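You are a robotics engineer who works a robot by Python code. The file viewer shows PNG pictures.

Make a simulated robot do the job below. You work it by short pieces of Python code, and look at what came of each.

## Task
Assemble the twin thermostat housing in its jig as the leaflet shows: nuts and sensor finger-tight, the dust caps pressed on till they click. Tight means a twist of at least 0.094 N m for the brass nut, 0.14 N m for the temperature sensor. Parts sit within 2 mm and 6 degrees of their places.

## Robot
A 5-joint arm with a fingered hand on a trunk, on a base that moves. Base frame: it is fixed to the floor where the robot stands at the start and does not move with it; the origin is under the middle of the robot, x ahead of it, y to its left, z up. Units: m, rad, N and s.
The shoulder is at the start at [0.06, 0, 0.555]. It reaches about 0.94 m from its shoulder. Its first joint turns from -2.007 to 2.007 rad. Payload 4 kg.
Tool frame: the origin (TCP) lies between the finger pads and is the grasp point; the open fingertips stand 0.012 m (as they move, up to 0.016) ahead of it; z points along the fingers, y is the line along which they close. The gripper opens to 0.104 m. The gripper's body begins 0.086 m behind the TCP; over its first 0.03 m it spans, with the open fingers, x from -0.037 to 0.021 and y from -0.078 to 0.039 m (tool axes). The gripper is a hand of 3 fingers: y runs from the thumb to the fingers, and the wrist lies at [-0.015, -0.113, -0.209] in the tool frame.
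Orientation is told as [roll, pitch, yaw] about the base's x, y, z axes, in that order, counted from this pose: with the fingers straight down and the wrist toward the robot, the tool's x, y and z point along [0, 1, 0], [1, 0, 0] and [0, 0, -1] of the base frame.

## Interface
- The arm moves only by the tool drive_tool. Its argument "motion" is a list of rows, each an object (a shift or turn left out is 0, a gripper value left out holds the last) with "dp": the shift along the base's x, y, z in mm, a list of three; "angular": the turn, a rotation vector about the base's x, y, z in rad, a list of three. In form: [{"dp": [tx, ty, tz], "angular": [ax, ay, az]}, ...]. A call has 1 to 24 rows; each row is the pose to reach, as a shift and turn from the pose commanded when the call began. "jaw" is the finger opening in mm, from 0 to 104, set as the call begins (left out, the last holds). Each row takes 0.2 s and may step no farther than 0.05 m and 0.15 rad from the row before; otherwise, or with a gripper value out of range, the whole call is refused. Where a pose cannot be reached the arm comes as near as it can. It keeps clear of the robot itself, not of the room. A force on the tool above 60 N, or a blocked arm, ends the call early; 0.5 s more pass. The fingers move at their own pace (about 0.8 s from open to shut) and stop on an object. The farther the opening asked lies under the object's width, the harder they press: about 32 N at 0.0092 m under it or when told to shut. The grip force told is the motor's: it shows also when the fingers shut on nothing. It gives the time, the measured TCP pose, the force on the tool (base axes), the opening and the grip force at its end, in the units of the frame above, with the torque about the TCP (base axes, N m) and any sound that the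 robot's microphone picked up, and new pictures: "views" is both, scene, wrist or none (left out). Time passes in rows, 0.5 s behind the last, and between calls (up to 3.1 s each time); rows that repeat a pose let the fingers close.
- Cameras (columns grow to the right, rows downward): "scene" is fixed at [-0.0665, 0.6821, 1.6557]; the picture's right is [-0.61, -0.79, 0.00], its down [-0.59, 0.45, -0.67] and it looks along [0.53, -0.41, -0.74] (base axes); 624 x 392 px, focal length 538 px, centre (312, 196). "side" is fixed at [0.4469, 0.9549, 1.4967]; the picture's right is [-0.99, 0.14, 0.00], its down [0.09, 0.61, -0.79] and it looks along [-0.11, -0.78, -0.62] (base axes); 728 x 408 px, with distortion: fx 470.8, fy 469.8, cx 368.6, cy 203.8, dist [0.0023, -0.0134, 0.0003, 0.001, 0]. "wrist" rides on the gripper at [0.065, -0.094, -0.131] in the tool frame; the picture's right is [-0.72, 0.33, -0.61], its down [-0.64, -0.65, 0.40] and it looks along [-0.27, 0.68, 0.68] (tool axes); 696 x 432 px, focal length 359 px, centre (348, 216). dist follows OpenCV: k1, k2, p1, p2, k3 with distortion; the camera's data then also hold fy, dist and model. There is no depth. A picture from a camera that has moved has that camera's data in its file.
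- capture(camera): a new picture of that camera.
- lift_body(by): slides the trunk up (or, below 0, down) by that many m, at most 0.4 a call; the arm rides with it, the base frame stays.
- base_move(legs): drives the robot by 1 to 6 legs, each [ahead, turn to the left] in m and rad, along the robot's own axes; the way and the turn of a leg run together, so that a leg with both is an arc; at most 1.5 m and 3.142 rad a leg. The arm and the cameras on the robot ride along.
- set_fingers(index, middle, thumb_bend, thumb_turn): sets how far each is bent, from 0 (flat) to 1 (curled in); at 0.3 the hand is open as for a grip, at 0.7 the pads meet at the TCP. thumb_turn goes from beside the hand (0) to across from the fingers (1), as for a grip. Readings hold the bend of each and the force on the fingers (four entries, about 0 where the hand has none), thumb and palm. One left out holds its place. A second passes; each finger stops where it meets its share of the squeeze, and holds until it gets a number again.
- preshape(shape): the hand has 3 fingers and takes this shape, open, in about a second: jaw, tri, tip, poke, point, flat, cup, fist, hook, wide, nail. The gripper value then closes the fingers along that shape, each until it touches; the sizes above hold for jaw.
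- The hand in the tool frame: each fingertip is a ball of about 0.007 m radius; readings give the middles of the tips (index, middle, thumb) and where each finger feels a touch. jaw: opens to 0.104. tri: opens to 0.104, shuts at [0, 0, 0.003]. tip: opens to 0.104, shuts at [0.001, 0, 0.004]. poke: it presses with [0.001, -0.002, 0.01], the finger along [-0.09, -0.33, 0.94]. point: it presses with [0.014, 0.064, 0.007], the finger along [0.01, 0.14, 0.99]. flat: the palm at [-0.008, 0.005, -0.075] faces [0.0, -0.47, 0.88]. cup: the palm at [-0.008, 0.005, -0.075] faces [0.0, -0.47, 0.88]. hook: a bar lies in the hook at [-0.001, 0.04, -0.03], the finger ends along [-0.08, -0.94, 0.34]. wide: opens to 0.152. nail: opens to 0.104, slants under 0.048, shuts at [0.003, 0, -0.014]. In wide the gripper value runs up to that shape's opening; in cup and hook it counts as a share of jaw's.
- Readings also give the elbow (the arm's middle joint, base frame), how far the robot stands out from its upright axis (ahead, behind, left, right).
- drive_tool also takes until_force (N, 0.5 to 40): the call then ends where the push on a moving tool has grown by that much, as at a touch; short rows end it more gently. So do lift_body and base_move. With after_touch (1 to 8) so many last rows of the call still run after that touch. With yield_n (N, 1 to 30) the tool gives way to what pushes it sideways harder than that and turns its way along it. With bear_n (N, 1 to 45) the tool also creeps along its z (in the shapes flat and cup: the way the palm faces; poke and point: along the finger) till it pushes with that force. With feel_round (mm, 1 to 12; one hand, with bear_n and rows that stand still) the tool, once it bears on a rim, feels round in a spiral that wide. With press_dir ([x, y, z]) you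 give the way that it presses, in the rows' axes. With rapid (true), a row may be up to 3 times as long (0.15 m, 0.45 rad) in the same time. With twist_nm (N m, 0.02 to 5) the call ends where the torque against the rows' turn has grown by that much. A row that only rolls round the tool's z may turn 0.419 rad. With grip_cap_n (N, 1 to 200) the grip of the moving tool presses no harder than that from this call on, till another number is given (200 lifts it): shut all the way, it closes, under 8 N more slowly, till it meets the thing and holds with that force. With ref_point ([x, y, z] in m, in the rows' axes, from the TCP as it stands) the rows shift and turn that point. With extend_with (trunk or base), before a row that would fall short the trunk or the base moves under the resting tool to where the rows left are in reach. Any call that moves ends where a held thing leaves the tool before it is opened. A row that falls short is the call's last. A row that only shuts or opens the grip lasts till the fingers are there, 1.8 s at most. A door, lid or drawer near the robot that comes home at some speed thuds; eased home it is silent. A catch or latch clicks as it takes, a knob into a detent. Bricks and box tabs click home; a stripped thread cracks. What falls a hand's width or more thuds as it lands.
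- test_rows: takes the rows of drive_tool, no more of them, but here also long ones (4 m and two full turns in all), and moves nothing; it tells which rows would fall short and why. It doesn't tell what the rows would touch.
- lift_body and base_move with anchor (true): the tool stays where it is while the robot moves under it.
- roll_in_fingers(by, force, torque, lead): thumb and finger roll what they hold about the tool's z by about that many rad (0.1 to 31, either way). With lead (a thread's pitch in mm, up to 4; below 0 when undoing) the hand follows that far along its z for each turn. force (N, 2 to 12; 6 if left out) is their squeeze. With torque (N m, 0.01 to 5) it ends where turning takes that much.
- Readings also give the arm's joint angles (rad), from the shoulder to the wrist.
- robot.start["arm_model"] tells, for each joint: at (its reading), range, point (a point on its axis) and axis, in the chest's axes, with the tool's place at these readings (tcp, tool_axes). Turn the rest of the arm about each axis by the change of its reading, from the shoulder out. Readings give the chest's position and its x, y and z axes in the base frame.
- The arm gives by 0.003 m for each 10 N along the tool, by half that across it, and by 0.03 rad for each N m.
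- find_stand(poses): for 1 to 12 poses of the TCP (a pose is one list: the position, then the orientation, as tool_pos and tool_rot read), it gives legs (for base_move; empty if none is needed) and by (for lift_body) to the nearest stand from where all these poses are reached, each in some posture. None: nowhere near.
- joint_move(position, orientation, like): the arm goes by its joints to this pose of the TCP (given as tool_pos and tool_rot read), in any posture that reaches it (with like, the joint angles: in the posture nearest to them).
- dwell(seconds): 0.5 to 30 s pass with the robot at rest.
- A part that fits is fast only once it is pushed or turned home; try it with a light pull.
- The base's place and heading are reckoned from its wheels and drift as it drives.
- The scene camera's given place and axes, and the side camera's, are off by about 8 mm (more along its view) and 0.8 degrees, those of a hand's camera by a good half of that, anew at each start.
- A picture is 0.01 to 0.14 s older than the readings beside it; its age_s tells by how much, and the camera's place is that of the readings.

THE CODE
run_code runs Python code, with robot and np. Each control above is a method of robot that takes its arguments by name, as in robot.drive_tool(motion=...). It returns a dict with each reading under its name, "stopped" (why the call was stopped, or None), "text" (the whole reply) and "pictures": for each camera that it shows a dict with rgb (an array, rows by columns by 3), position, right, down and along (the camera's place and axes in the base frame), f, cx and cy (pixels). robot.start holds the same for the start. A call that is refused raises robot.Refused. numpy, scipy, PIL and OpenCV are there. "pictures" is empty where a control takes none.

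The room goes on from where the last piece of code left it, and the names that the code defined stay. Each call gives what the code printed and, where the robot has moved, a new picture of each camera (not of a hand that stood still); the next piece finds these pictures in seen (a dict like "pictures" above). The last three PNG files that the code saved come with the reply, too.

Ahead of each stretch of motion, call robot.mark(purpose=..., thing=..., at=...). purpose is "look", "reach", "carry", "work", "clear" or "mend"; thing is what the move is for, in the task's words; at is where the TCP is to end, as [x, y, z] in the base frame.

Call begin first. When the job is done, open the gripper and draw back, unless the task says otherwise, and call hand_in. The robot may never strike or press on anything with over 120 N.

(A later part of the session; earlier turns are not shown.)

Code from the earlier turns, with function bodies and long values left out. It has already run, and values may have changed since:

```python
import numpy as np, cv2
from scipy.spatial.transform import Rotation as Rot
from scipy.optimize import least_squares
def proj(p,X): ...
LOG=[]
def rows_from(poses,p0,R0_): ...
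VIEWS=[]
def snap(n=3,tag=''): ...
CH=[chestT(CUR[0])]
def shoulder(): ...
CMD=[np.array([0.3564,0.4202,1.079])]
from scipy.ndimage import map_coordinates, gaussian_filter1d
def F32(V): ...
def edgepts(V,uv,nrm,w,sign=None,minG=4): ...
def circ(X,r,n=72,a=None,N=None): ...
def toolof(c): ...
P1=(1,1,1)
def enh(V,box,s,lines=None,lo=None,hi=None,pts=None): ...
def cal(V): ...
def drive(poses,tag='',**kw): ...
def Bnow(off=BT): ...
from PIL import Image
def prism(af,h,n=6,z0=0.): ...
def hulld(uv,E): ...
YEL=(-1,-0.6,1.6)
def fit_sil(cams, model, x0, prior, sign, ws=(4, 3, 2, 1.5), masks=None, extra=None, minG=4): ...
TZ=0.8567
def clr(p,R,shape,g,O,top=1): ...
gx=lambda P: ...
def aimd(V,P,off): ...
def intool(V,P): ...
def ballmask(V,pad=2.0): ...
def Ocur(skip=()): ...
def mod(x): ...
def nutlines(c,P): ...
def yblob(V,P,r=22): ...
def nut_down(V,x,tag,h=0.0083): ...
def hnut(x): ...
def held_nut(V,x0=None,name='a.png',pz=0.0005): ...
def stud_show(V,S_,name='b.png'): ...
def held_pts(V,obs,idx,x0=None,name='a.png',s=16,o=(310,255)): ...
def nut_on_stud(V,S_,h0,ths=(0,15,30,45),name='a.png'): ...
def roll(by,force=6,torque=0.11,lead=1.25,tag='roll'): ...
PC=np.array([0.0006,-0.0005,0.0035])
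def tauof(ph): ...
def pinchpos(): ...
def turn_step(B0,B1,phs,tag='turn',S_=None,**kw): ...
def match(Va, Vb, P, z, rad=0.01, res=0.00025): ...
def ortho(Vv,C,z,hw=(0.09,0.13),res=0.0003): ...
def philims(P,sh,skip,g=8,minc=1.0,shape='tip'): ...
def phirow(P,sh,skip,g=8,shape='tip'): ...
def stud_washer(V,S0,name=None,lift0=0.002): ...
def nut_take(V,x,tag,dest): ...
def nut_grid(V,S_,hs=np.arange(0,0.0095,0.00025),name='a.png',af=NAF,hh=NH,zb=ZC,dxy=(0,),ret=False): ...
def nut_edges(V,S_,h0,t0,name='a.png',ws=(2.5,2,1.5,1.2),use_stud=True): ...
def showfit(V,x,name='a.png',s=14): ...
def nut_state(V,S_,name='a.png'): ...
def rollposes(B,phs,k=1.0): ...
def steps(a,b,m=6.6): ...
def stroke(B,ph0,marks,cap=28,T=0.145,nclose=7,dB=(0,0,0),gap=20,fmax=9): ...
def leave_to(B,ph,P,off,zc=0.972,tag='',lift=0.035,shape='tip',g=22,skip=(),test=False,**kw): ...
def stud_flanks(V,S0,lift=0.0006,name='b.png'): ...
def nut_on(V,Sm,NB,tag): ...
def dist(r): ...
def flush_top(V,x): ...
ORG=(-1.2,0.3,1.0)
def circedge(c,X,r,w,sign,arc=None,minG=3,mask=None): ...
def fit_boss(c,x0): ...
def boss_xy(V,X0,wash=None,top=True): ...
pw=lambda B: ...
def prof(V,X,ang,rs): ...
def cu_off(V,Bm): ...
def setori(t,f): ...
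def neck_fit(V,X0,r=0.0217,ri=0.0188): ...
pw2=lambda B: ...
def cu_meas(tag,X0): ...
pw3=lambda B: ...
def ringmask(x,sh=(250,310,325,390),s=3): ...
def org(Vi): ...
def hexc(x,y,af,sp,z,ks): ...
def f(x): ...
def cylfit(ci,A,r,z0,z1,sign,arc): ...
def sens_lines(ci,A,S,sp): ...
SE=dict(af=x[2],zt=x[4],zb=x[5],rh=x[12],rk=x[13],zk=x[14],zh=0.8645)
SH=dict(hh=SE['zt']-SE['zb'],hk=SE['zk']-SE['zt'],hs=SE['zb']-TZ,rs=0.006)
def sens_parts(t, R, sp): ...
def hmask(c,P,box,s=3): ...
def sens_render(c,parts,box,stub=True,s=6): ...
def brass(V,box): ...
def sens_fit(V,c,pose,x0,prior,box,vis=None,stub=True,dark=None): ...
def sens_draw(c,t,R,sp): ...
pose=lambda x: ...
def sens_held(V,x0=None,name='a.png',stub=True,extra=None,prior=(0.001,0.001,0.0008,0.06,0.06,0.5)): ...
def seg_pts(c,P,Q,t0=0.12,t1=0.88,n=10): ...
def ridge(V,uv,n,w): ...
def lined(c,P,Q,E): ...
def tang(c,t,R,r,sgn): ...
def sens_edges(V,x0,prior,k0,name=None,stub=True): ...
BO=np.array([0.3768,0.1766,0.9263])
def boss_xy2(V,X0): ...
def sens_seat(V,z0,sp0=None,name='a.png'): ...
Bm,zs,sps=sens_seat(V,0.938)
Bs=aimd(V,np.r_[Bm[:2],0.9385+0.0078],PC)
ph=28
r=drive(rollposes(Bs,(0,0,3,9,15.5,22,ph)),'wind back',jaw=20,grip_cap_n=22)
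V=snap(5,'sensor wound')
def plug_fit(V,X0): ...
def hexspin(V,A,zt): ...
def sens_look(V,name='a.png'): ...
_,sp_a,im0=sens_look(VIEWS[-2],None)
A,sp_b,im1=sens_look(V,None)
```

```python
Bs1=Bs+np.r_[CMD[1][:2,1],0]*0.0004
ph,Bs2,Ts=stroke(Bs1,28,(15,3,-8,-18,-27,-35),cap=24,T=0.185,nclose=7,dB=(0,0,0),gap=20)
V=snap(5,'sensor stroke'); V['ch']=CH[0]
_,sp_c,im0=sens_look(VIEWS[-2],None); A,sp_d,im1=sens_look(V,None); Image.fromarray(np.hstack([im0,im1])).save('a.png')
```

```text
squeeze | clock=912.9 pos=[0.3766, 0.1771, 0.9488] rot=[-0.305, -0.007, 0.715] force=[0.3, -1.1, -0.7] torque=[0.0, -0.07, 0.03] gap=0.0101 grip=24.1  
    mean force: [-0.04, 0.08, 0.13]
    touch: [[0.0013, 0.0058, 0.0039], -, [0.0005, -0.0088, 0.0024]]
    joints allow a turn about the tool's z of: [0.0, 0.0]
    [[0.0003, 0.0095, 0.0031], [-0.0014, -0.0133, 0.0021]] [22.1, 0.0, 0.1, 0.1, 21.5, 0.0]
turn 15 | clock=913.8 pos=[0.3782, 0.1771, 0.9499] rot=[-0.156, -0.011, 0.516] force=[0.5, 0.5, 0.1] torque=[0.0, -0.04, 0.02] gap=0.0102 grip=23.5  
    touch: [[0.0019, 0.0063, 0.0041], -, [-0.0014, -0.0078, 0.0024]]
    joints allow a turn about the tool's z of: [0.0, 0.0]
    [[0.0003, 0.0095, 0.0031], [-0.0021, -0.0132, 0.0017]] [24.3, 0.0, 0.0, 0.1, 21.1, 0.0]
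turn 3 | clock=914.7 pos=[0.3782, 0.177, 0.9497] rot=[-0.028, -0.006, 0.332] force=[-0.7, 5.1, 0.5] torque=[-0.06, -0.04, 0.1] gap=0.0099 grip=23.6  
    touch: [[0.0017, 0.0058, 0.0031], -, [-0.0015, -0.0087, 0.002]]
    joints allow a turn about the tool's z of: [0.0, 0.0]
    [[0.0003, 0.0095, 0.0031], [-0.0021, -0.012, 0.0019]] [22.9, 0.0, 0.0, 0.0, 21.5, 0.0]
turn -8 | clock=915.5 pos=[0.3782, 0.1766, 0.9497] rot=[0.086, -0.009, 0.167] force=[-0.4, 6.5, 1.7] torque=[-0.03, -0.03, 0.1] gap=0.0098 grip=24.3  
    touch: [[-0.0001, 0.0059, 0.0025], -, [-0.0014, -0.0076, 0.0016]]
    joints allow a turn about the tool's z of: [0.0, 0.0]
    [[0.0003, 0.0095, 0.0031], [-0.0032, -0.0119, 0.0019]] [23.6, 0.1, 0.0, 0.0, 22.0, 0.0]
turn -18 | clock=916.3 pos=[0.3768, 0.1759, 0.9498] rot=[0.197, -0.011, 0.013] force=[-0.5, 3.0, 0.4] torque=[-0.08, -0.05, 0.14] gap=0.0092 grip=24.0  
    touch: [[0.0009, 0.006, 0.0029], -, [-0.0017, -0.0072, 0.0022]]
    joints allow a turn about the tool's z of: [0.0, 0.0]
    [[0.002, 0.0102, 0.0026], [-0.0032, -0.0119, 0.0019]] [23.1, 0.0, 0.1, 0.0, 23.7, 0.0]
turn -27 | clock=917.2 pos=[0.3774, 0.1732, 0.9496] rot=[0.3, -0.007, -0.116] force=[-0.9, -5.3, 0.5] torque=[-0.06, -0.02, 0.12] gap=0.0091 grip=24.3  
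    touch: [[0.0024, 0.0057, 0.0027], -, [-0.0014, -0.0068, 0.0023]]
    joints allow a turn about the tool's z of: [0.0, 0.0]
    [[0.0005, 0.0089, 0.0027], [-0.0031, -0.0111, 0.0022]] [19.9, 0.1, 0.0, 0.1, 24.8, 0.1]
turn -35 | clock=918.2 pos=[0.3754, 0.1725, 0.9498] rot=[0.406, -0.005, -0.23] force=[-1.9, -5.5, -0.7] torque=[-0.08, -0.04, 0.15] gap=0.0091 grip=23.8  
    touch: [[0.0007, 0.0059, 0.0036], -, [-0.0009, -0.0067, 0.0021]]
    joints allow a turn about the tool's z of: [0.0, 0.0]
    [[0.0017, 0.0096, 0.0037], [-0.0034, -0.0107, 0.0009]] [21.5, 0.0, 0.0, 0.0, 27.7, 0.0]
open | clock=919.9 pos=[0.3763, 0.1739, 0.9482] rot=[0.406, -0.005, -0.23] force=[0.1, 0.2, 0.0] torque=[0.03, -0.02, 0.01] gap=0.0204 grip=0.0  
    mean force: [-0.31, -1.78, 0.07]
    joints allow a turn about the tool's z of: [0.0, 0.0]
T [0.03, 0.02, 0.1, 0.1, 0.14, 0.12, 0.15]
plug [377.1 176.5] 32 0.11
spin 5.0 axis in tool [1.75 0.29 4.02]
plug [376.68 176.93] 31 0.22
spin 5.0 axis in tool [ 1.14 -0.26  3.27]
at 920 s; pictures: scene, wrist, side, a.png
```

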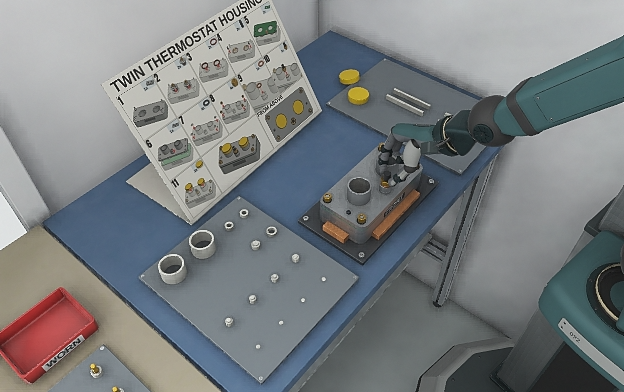

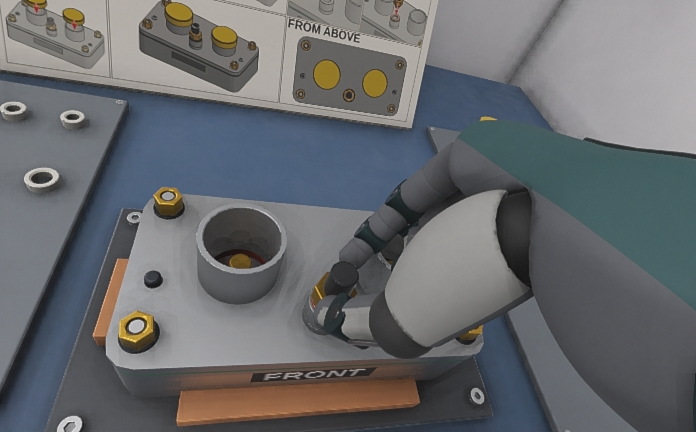

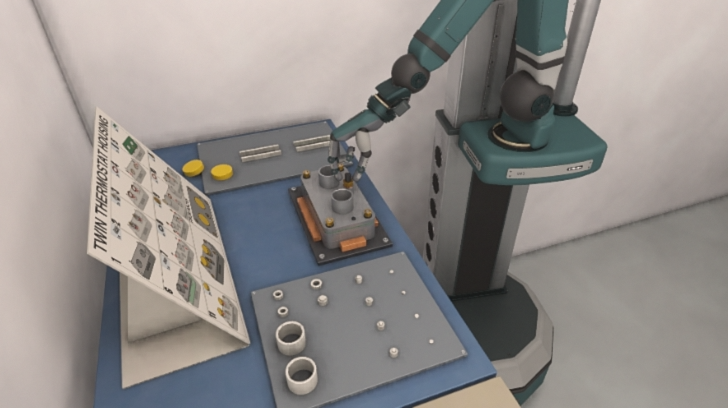

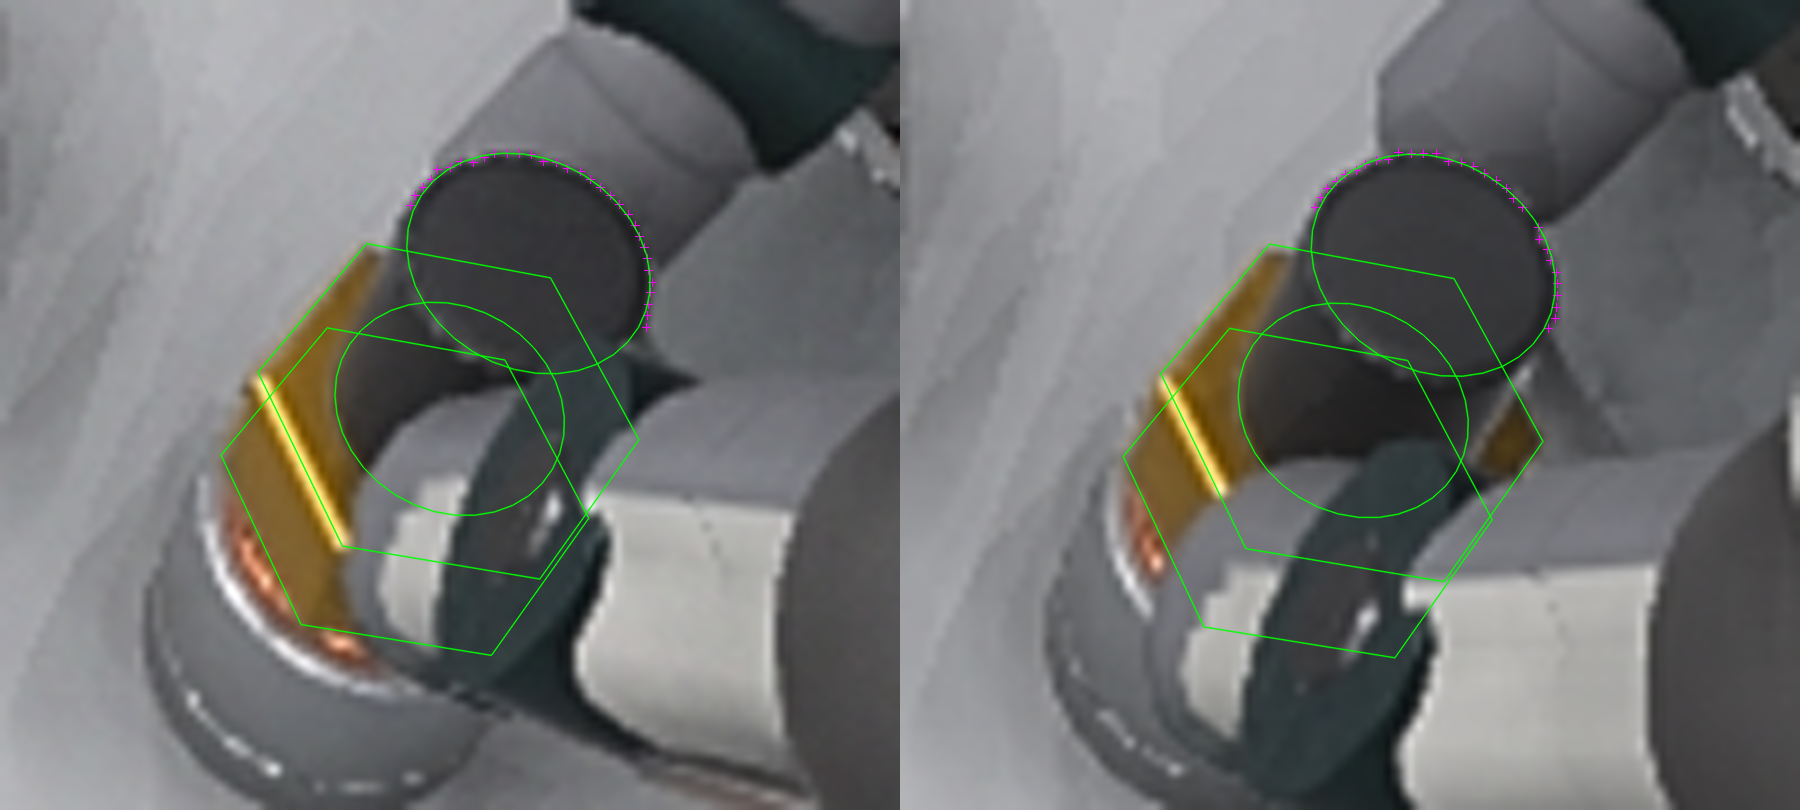

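```python
Bh=np.r_[Bs[:2]+np.array([0.0001,0.0002]),0.9347+(Bs[2]-0.9463)]; print(Bs,Bh)
seq=[(-35,1.0),(-29,1.0),(-22.5,0.95),(-16,0.8),(-10,0.55),(-6,0.3),(-5,0.1),(-5,0)]
poses=[rollposes(Bh+(Bs2-Bh)*k,[p])[0] for p,k in seq]; print([clr(p,R,'tip',29,Ocur(('boss',)))[0] for p,R in poses]); print([clr(*rollposes(Bh,[p])[0],'tip',g,Ocur(('boss',)))[0] for p in (-25,-32,-38) for g in (16,26)])
robot.mark(purpose='work',thing='temperature sensor',at=[float(v) for v in poses[-1][0]])
r=drive(poses,'to hex',jaw=28); print(r['fingertips'],r['finger forces'])
Bs=Bh.copy(); V=snap(5,'hex wound'); V['ch']=CH[0]; A,sp_e,im1=sens_look(V); print('hex mid in tool',intool(V,np.r_[A,0.9335]))
```

```text
[0.3767 0.1759 0.9464] [0.3768 0.1761 0.9348]
[(8.7, 'itip', 'neckR'), (10.2, 'iDIP', 'neckR'), (11.6, 'iDIP', 'neckR'), (12.7, 'iDIP', 'neckR'), (13.9, 'iDIP', 'neckR'), (15.1, 'iDIP', 'neckR'), (15.0, 'iDIP', 'neckL'), (14.7, 'mPIP', 'neckR')]
[(5.9, 'iDIP', 'neckR'), (4.2, 'iDIP', 'neckR'), (3.4, 'iDIP', 'neckR'), (1.3, 'iDIP', 'neckR'), (1.8, 'iDIP', 'neckR'), (0.4, 'iDIP', 'neckR')]
to hex | clock=922.0 pos=[0.3787, 0.1761, 0.9373] rot=[0.06, -0.012, 0.206] force=[-0.1, -0.1, -0.1] torque=[0.0, -0.01, -0.01] gap=0.027 grip=0.0  
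    joints allow a turn about the tool's z of: [0.0, 0.0]
[[-0.0002, 0.0211, 0.0038], [-0.0088, -0.0036, -0.0468], [0.0004, -0.0229, 0.0024]] [0.1, 0.0, 0.0, 0.1, 0.0, 0.0]
plug [377.55 176.63] 25 0.07
spin 7.0 axis in tool [ 1.18 -0.73  3.  ]
hex mid in tool [ 1.11 -0.75  4.32]
at 922 s; pictures: scene, wrist, side, a.png
```

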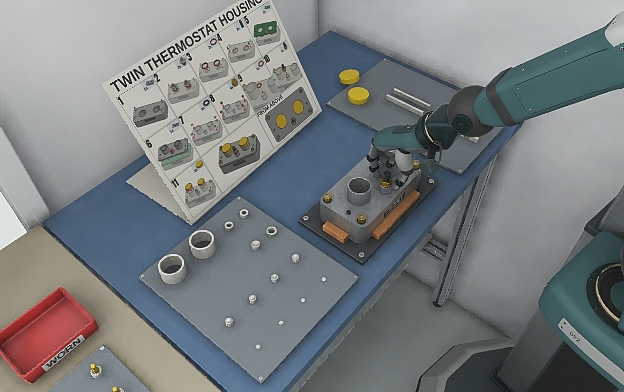

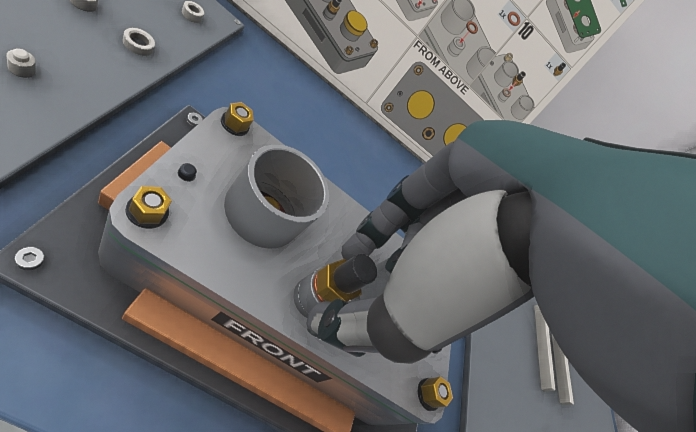

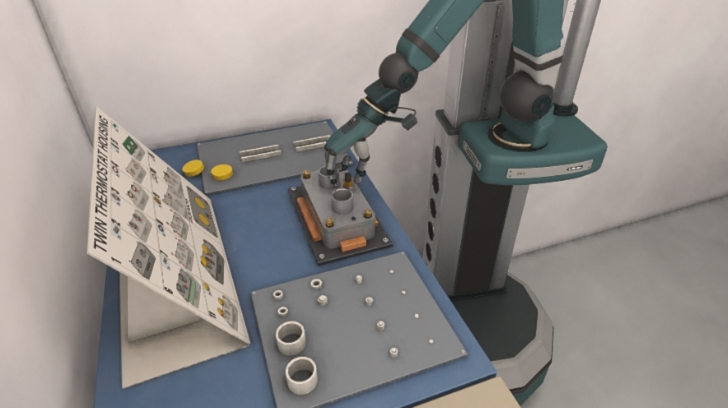

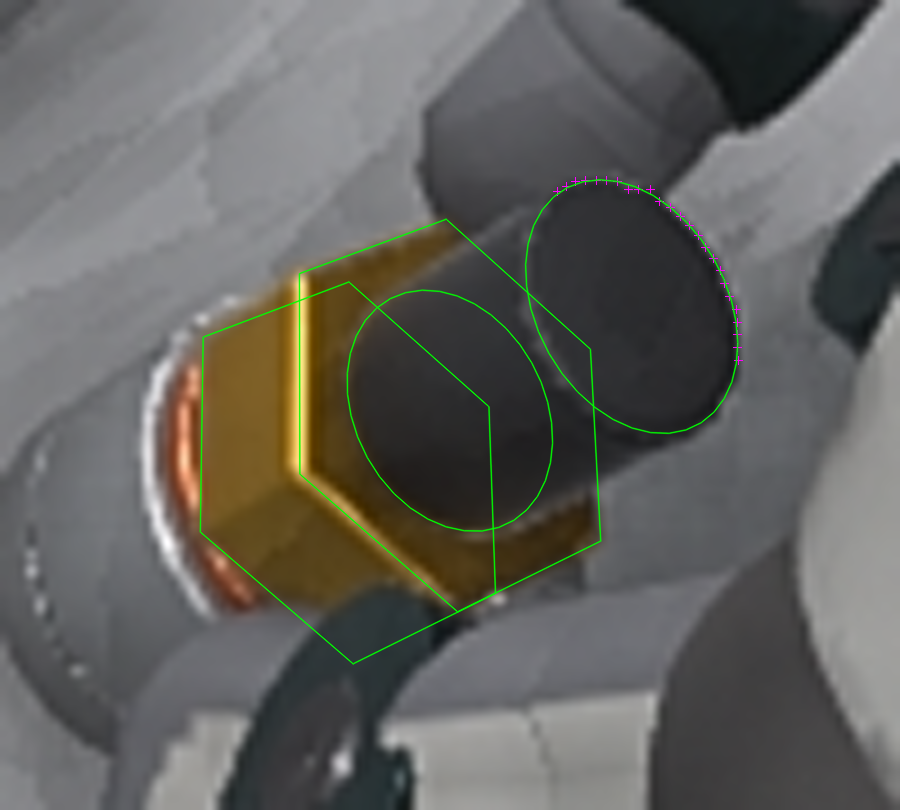

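```python
Bs1=Bh+np.array([0,0.0003,-0.0004])
ph,Bs2,Ts=stroke(Bs1,-5,(-12,-18,-23,-28,-33),cap=26,T=0.2,nclose=7,dB=(0,0,0),gap=26)
V=snap(5,'hex stroke'); V['ch']=CH[0]
_,sp_c,im0=sens_look(VIEWS[-2],None); A,sp_d,im1=sens_look(V,None); Image.fromarray(np.hstack([im0,im1])).save('a.png')
```

```text
squeeze | clock=925.0 pos=[0.3783, 0.1759, 0.9369] rot=[0.062, -0.012, 0.206] force=[0.8, -2.8, -0.3] torque=[-0.02, -0.02, -0.06] gap=0.0132 grip=26.0  
    mean force: [-0.06, -0.09, 0.02]
    touch: [[0.0015, 0.0077, 0.0035], -, [0.0005, -0.0111, 0.0031]]
    joints allow a turn about the tool's z of: [0.0, 0.0]
    [[0.0011, 0.0121, 0.0045], [-0.0002, -0.0166, 0.0035]] [23.1, 0.0, 0.1, 0.0, 23.0, 0.0]
turn -12 | clock=925.8 pos=[0.3778, 0.175, 0.9373] rot=[0.137, -0.01, 0.099] force=[3.0, -1.2, -0.3] torque=[-0.01, 0.02, 0.0] gap=0.0125 grip=26.5  
    touch: [[0.0011, 0.0077, 0.004], -, [-0.0005, -0.0112, 0.002]]
    joints allow a turn about the tool's z of: [0.0, 0.0]
    [[0.0011, 0.0121, 0.0045], [-0.0013, -0.0147, 0.0014]] [24.5, 0.0, 0.0, 0.0, 22.1, 0.0]
turn -18 | clock=926.4 pos=[0.3778, 0.175, 0.9374] rot=[0.201, -0.005, 0.009] force=[1.9, 0.4, 0.5] torque=[-0.05, 0.02, -0.01] gap=0.0124 grip=25.9  
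    touch: [[0.0008, 0.0082, 0.0044], -, [-0.0021, -0.0093, 0.002]]
    joints allow a turn about the tool's z of: [0.0, 0.0]
    [[0.0011, 0.0121, 0.0045], [-0.0029, -0.0152, 0.0016]] [24.2, 0.0, 0.0, 0.0, 22.4, 0.0]
turn -23 | clock=927.1 pos=[0.3774, 0.1747, 0.9371] rot=[0.258, -0.008, -0.061] force=[2.2, 1.5, -0.1] torque=[-0.04, -0.01, 0.11] gap=0.0126 grip=26.3  
    touch: [[0.001, 0.0092, 0.0035], -, [-0.0025, -0.0094, 0.0022]]
    joints allow a turn about the tool's z of: [0.0, 0.0]
    [[0.0023, 0.0129, 0.0036], [-0.0029, -0.0152, 0.0016]] [26.9, 0.0, 0.0, 0.0, 24.8, 0.1]
turn -28 | clock=927.7 pos=[0.377, 0.1746, 0.9368] rot=[0.317, -0.008, -0.131] force=[3.6, 1.8, -0.3] torque=[-0.04, 0.01, 0.12] gap=0.0122 grip=26.2  
    touch: [[0.0, 0.0093, 0.004], -, [-0.0029, -0.0103, 0.0019]]
    joints allow a turn about the tool's z of: [0.0, 0.0]
    [[0.0012, 0.0125, 0.0044], [-0.0046, -0.0144, 0.002]] [26.1, 0.1, 0.1, 0.0, 23.5, 0.1]
turn -33 | clock=928.9 pos=[0.3768, 0.1741, 0.9366] rot=[0.378, -0.009, -0.2] force=[0.9, 1.7, -0.2] torque=[-0.05, 0.0, 0.22] gap=0.0123 grip=26.0  
    touch: [[-0.0002, 0.0087, 0.0042], -, [-0.0021, -0.0101, 0.0019]]
    joints allow a turn about the tool's z of: [0.0, 0.0]
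    [[0.0012, 0.0125, 0.0044], [-0.0032, -0.0143, 0.0011]] [27.7, 0.0, 0.0, 0.0, 26.7, 0.0]
open | clock=930.8 pos=[0.3768, 0.1735, 0.9374] rot=[0.381, -0.009, -0.204] force=[0.2, 0.0, -0.6] torque=[-0.01, -0.02, -0.02] gap=0.0259 grip=0.1  
    mean force: [-0.2, -0.18, -0.86]
    joints allow a turn about the tool's z of: [0.0, 0.0]
T [-0.06, 0.0, -0.01, 0.11, 0.12, 0.22]
plug [377.18 176.36] 30 0.22
spin 4.5 axis in tool [0.41 0.25 3.2 ]
plug [377.34 176.25] 31 0.18
spin 6.0 axis in tool [ 0.91 -0.05  3.42]
at 931 s; pictures: scene, wrist, side, a.png
```

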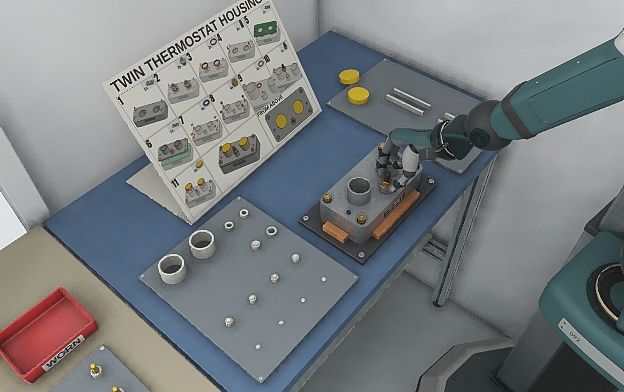

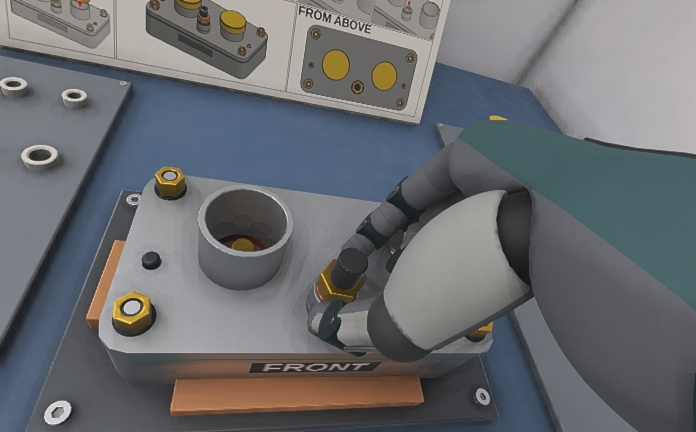

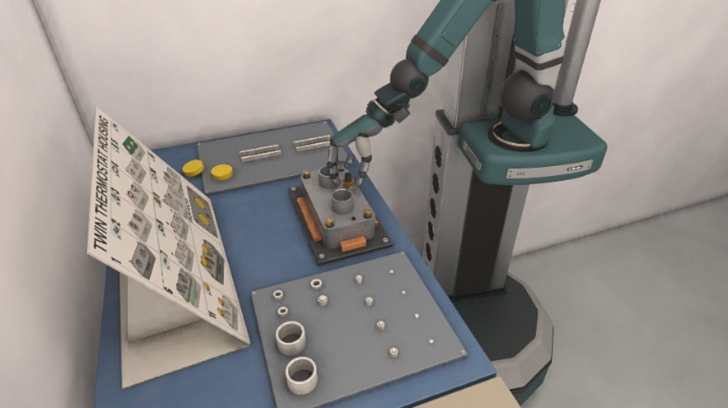

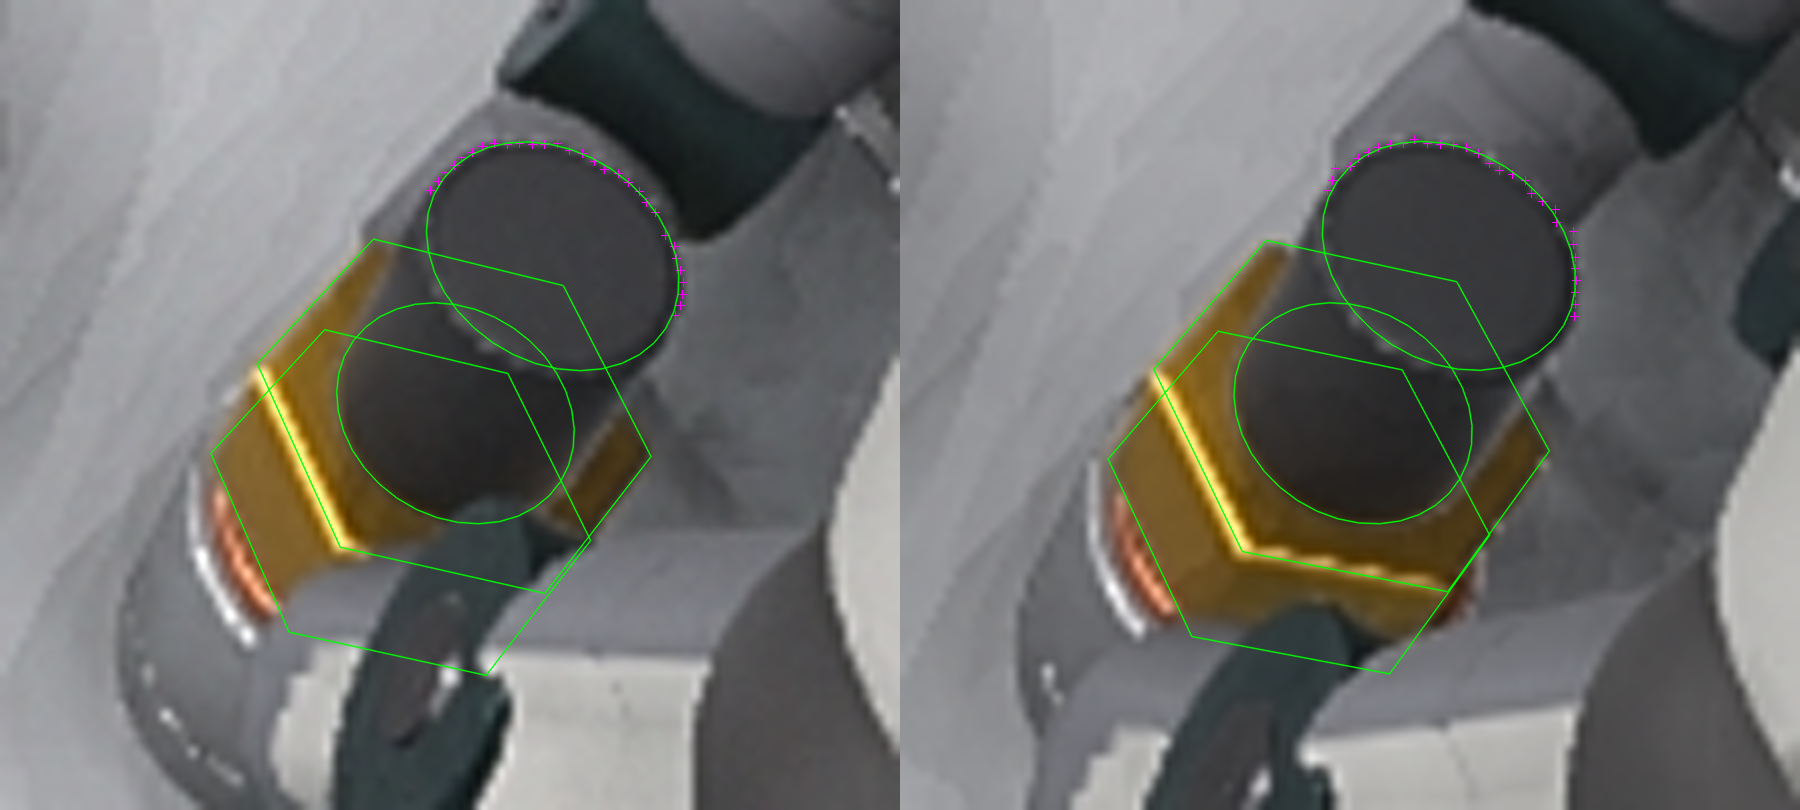

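```python
tagidx={v['tag']:i for i,v in enumerate(VIEWS)}
# washer thickness from views where it lay free
for tg,X0,zb in (('cu hover',np.array([0.289,0.4073]),TZ),('cu low',np.array([0.2885,0.4075]),TZ),('cu between2',np.array([0.3738,0.1749]),BO[2])):
    Vi=VIEWS[tagidx[tg]]; ci=cal(Vi); x=np.r_[X0,0.0207,0.0129,0.0016]; bm=ballmask(Vi) if tg!='cu hover' else (lambda uv:np.ones(len(uv),bool))
    for w in (2,1.5,1.2):
        E1=circedge(ci,np.r_[x[:2],zb],x[2]/2,w,ORG,arc=(0,85),mask=bm); E2=circedge(ci,np.r_[x[:2],zb+x[4]],x[2]/2,w,ORG,arc=(95,180),mask=bm)
        E3=circedge(ci,np.r_[x[:2],zb+x[4]],x[3]/2,w,tuple(-np.array(ORG)),arc=(0,75),mask=bm); E4=circedge(ci,np.r_[x[:2],zb],x[3]/2,w,tuple(-np.array(ORG)),arc=(105,180),mask=bm)
        f=lambda x:np.concatenate([hulld(proj(ci,circ(np.r_[x[:2],z],r_)),E) for E,z,r_ in ((E1,zb,x[2]/2),(E2,zb+x[4],x[2]/2),(E3,zb+x[4],x[3]/2),(E4,zb,x[3]/2)) if len(E)])
        so=least_squares(f,x,loss='soft_l1',f_scale=0.3,x_scale=1e-3); x=so.x
    print(tg,(x*1e3).round(2),np.median(abs(so.fun)).round(2))
ims=[]
for tg in ('sensor wound','hex wound','hex stroke'):
    Vi=VIEWS[tagidx[tg]]; ci=cal(Vi); u,v=proj(ci,BO+[0,0,0.003])[0].astype(int); ims.append(enh(Vi,(u-28,v-32,u+14,v+32),14,lo=10,hi=200))
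Image.fromarray(np.hstack(ims)).save('a.png')
```

```text
cu hover [289.24 407.4   20.88  12.88   1.02] 0.13
cu low [288.84 407.57  20.97  12.85   0.83] 0.15
cu between2 [374.05 174.74  21.18  12.95   1.05] 0.08
at 931 s; pictures: a.png
```

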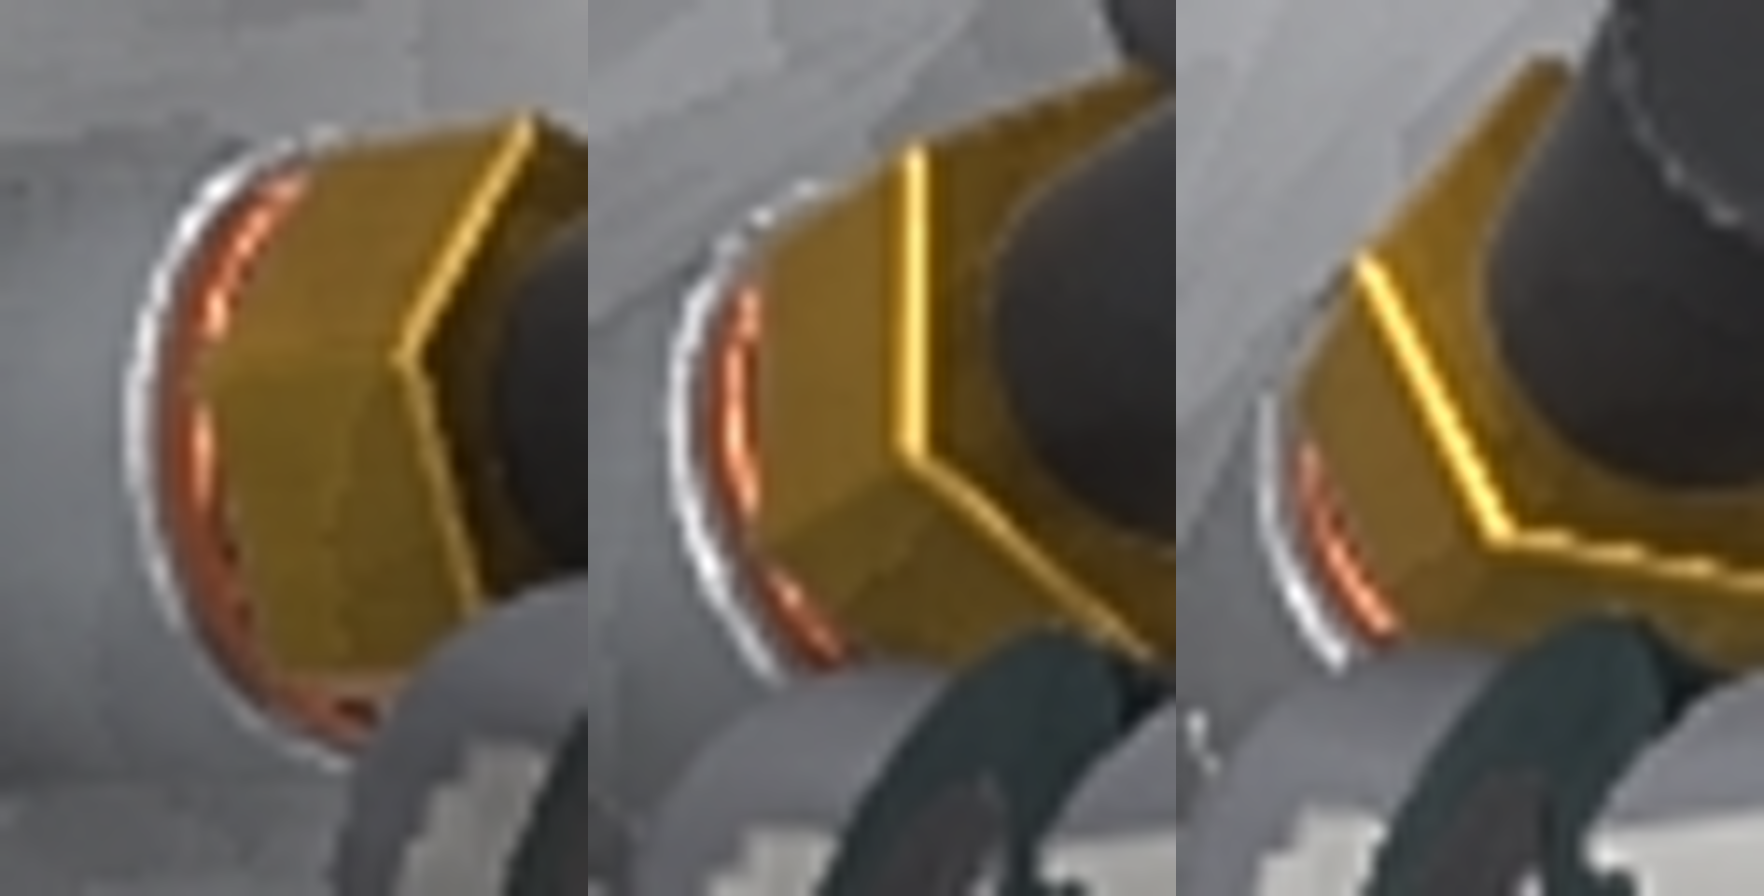

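```python
def ring_ridge(V,X,r,w,chan,arc,thr=20):
    c=cal(V); a=np.radians(np.arange(0,360,4.)); uv=proj(c,circ(X,r,a=a)); t=np.roll(uv,-1,0)-np.roll(uv,1,0); n=np.c_[t[:,1],-t[:,0]]; n/=np.linalg.norm(n,axis=1)[:,None]
    b=np.arctan2(*(c['position']-X)[1::-1]); dd=np.degrees((a-b+np.pi)%(2*np.pi)-np.pi); m=abs(dd)<arc; uv=uv[m]; n=n[m]
    im=F32(V)@np.array(chan); tt=np.arange(-w,w+0.01,0.05); Q=uv[:,None]+n[:,None]*tt[None,:,None]; pr=map_coordinates(im,[Q[...,1]-.5,Q[...,0]-.5],order=3); i=pr.argmax(1)
    ok=(i>2)&(i<len(tt)-3)&(pr.max(1)>np.maximum(pr[:,0],pr[:,-1])+thr); return (uv+n*tt[i][:,None])[ok]
def stack_fit(tags,W0,hexz=None):
    Vs=[VIEWS[tagidx[t]] for t in tags]; cs_=[cal(v) for v in Vs]; n=len(Vs)
    x=np.r_[W0,0,0,(hexz or 0.9385)-BO[2],np.radians(6.5),np.concatenate([boss_xy2(v,BO)[0][:2] for v in Vs])]
    for w in (2.2,1.8,1.6):
        D=[]
        for j,(v,c_) in enumerate(zip(Vs,cs_)):
            B=np.r_[x[7+2*j:9+2*j],BO[2]]; Eb=ring_ridge(v,B,0.0111,w,(0,0.3,0.7),75); Ew=ring_ridge(v,B+x[:3],0.0102,w,(0.9,0.4,-0.3),75); Eh=[]
            if hexz:
                H=hexc(*(B[:2]+x[3:5]),SE['af']-0.0003,x[6],B[2]+x[5],range(7))
                for k in range(6):
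                    if (0.5*(H[k]+H[k+1])-B)[:2]@(c_['position']-B)[:2]>0.0003: Eh.append((k,ridge(v,*seg_pts(c_,H[k],H[k+1],0.12,0.88,10),w)))
            D.append((Eb,Ew,Eh))
        def f(x):
            res=[x[3:5]/0.0003,[(x[5]-0.0122)/0.003,(x[6]-0.11)/0.2]]
            for j,(c_,(Eb,Ew,Eh)) in enumerate(zip(cs_,D)):
                B=np.r_[x[7+2*j:9+2*j],BO[2]]; res+=[hulld(proj(c_,circ(B,0.0111)),Eb)/0.3,hulld(proj(c_,circ(B+x[:3],0.0102)),Ew)/0.3]; H=hexc(*(B[:2]+x[3:5]),SE['af']-0.0003,x[6],B[2]+x[5],range(7))
                res+=[lined(c_,H[k],H[k+1],E)/0.3 for k,E in Eh if len(E)]
            return np.concatenate(res)
        so=least_squares(f,x,loss='soft_l1',x_scale=[1e-3]*6+[0.05]+[1e-3]*(2*n)); x=so.x
    sd=np.sqrt(np.diag(np.linalg.inv(so.jac.T@so.jac))); print(tags,'washer',(x[:3]*1e3).round(2),(sd[:3]*1e3).round(2),'hex',(x[3:6]*1e3).round(2),(sd[3:6]*1e3).round(2),np.degrees(x[6]).round(1),[(len(a),len(b)) for a,b,_ in D],np.median(abs(so.fun)).round(2)); return x
x1=stack_fit(['cu pushed2','sensor over boss','sensor low'],[0.0002,0.0001,0.0015])
x2=stack_fit(['sensor wound','hex wound','hex stroke','sensor stroke'],[0.0004,0,0.0018],0.9385)
```

```text
boss [376.57 176.74] 28 washer hole [376.59 176.77] 18
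boss [377.12 176.61] 28 washer hole [377.12 176.74] 26
boss [376.8  176.55] 28 washer hole [376.78 176.58] 25
['cu pushed2', 'sensor over boss', 'sensor low'] washer [-0.17  0.29  1.8 ] [0.24 0.1  0.32] hex [ 0.  -0.  12.2] [0.3 0.3 3. ] 6.3 [(22, 20), (34, 17), (32, 20)] 0.29
boss [377.03 176.95] 28 washer hole [377.03 176.95] 0
boss [377.21 176.58] 24 washer hole [377.22 176.58] 0
boss [376.02 175.82] 10 washer hole [376.26 175.91] 0
boss [376.46 176.92] 25 washer hole [376.71 175.93] 5
['sensor wound', 'hex wound', 'hex stroke', 'sensor stroke'] washer [-0.21 -0.05  2.47] [0.29 0.07 0.32] hex [ 0.34 -0.09 11.88] [0.21 0.06 0.22] 6.5 [(30, 16), (22, 17), (14, 9), (11, 5)] 0.34
at 931 s; pictures: none, as the robot has not moved
```

```python
def cap_pts_(x,r=None,h=None):
    r=x[5] if r is None else r; h=x[6] if h is None else h; R=Rot.from_rotvec([x[3],x[4],0]).as_matrix(); return x[:3]+prism(2*r,h,60,-h)@R.T
def cap_lines(c,x,r=None,h=None):
    P=cap_pts_(x,r,h); cl=lambda P:proj(c,np.vstack([P,P[:1]])); return [cl(P[:60]),cl(P[60:])]
CL0=np.r_[gx([0.669,-0.006,0])[:2],0.871]; CR0=np.r_[gx([0.740,-0.034,0])[:2],0.870]
good=[]
for i,Vi in enumerate(VIEWS):
    if i<172: continue
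    ci=cal(Vi); uv=proj(ci,np.array([CL0,CR0]))
    if (uv[:,0]>30).all() and (uv[:,0]<666).all() and (uv[:,1]>20).all() and (uv[:,1]<410).all():
        im=F32(Vi); ys=[(im[int(v),int(u),0]-im[int(v),int(u),2]) for u,v in uv]
        if min(ys)>60: good.append(i); print(i,Vi['tag'],uv.round().ravel(),np.linalg.norm(ci['position']-CL0).round(3),ci['position'].round(2))
print([ (i,Vi['tag']) for i,Vi in enumerate(VIEWS) if 'cv' in Vi['tag']][:3])
```

```text
173 reg R2 [361. 155. 390. 137.] 0.409 [0.35 0.09 1.11]
182 held [383. 102. 392.  78.] 0.442 [0.3  0.14 1.06]
183 n3 stroke [385. 101. 395.  77.] 0.442 [0.3  0.14 1.06]
207 held [417. 137. 424. 105.] 0.385 [0.37 0.15 1.06]
208 n4 stroke [416. 137. 424. 105.] 0.384 [0.38 0.15 1.06]
211 held [421. 109. 436.  87.] 0.439 [0.3  0.14 1.06]
212 NR stroke [421. 109. 436.  88.] 0.439 [0.3  0.14 1.06]
244 sensor wound [456. 396. 476. 395.] 0.507 [0.24 0.19 1.05]
[(102, 'cv9'), (103, 'cv10'), (104, 'cv11')]
at 931 s; pictures: none, as the robot has not moved
```

```python
use=[173,183,208,212,244]; cams=[cal(VIEWS[i]) for i in use]
def notin(c,x,pad=2.5): 
    P=proj(c,cap_pts_(x)); return lambda uv:hulld(P,uv)>pad
xL=np.r_[CL0,0,0,0.024,0.0143]; xR=np.r_[CR0,0,0.1,0.024,0.0143]
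for it in range(2):
    xL,mad,E=fit_sil(cams,cap_pts_,xL,[0.01,0.01,0.003,0.01,0.01,0.002,0.003],YEL,ws=(6,4,2.5,1.5),masks=[notin(c_,xR) for c_ in cams]); print('L',(xL[[0,1,2,5,6]]*1e3).round(1),np.degrees(xL[3:5]).round(1),mad)
    xR[5:]=xL[5:]
    xR,mad,E=fit_sil(cams,cap_pts_,xR,[0.01,0.01,0.003,0.2,0.2,0.0001,0.0001],YEL,ws=(6,4,2.5,1.5),masks=[notin(c_,xL) for c_ in cams]); print('R',(xR[[0,1,2,5,6]]*1e3).round(1),np.degrees(xR[3:5]).round(1),mad)
ims=[]
for i,c_ in zip(use[:4:1],cams):
    u,v=proj(c_,0.5*(xL[:3]+xR[:3]))[0].astype(int); ims.append(enh(VIEWS[i],(u-45,v-40,u+45,v+45),7,lo=10,hi=230,lines=cap_lines(c_,xL)+cap_lines(c_,xR)))
Image.fromarray(np.vstack([np.hstack(ims[:2]),np.hstack(ims[2:])])).save('a.png')
Vi=VIEWS[tagidx['sensor stroke']]; Image.fromarray(enh(Vi,(0,0,430,130),4,lo=20,hi=220)).save('b.png')
```

```text
L [671.8  -0.1 870.2  24.2  13.2] [-0.2 -0.1] 0.20418004882424157
R [747.1 -31.4 867.1  24.1  13.2] [-3.7 10.2] 0.19918825405336804
L [671.7  -0.  870.3  24.2  13.3] [-0.3  0. ] 0.21514797560794818
R [747.2 -31.5 867.1  24.1  13.2] [-3.7 10.2] 0.19463205510377435
at 931 s; pictures: a.png, b.png
```

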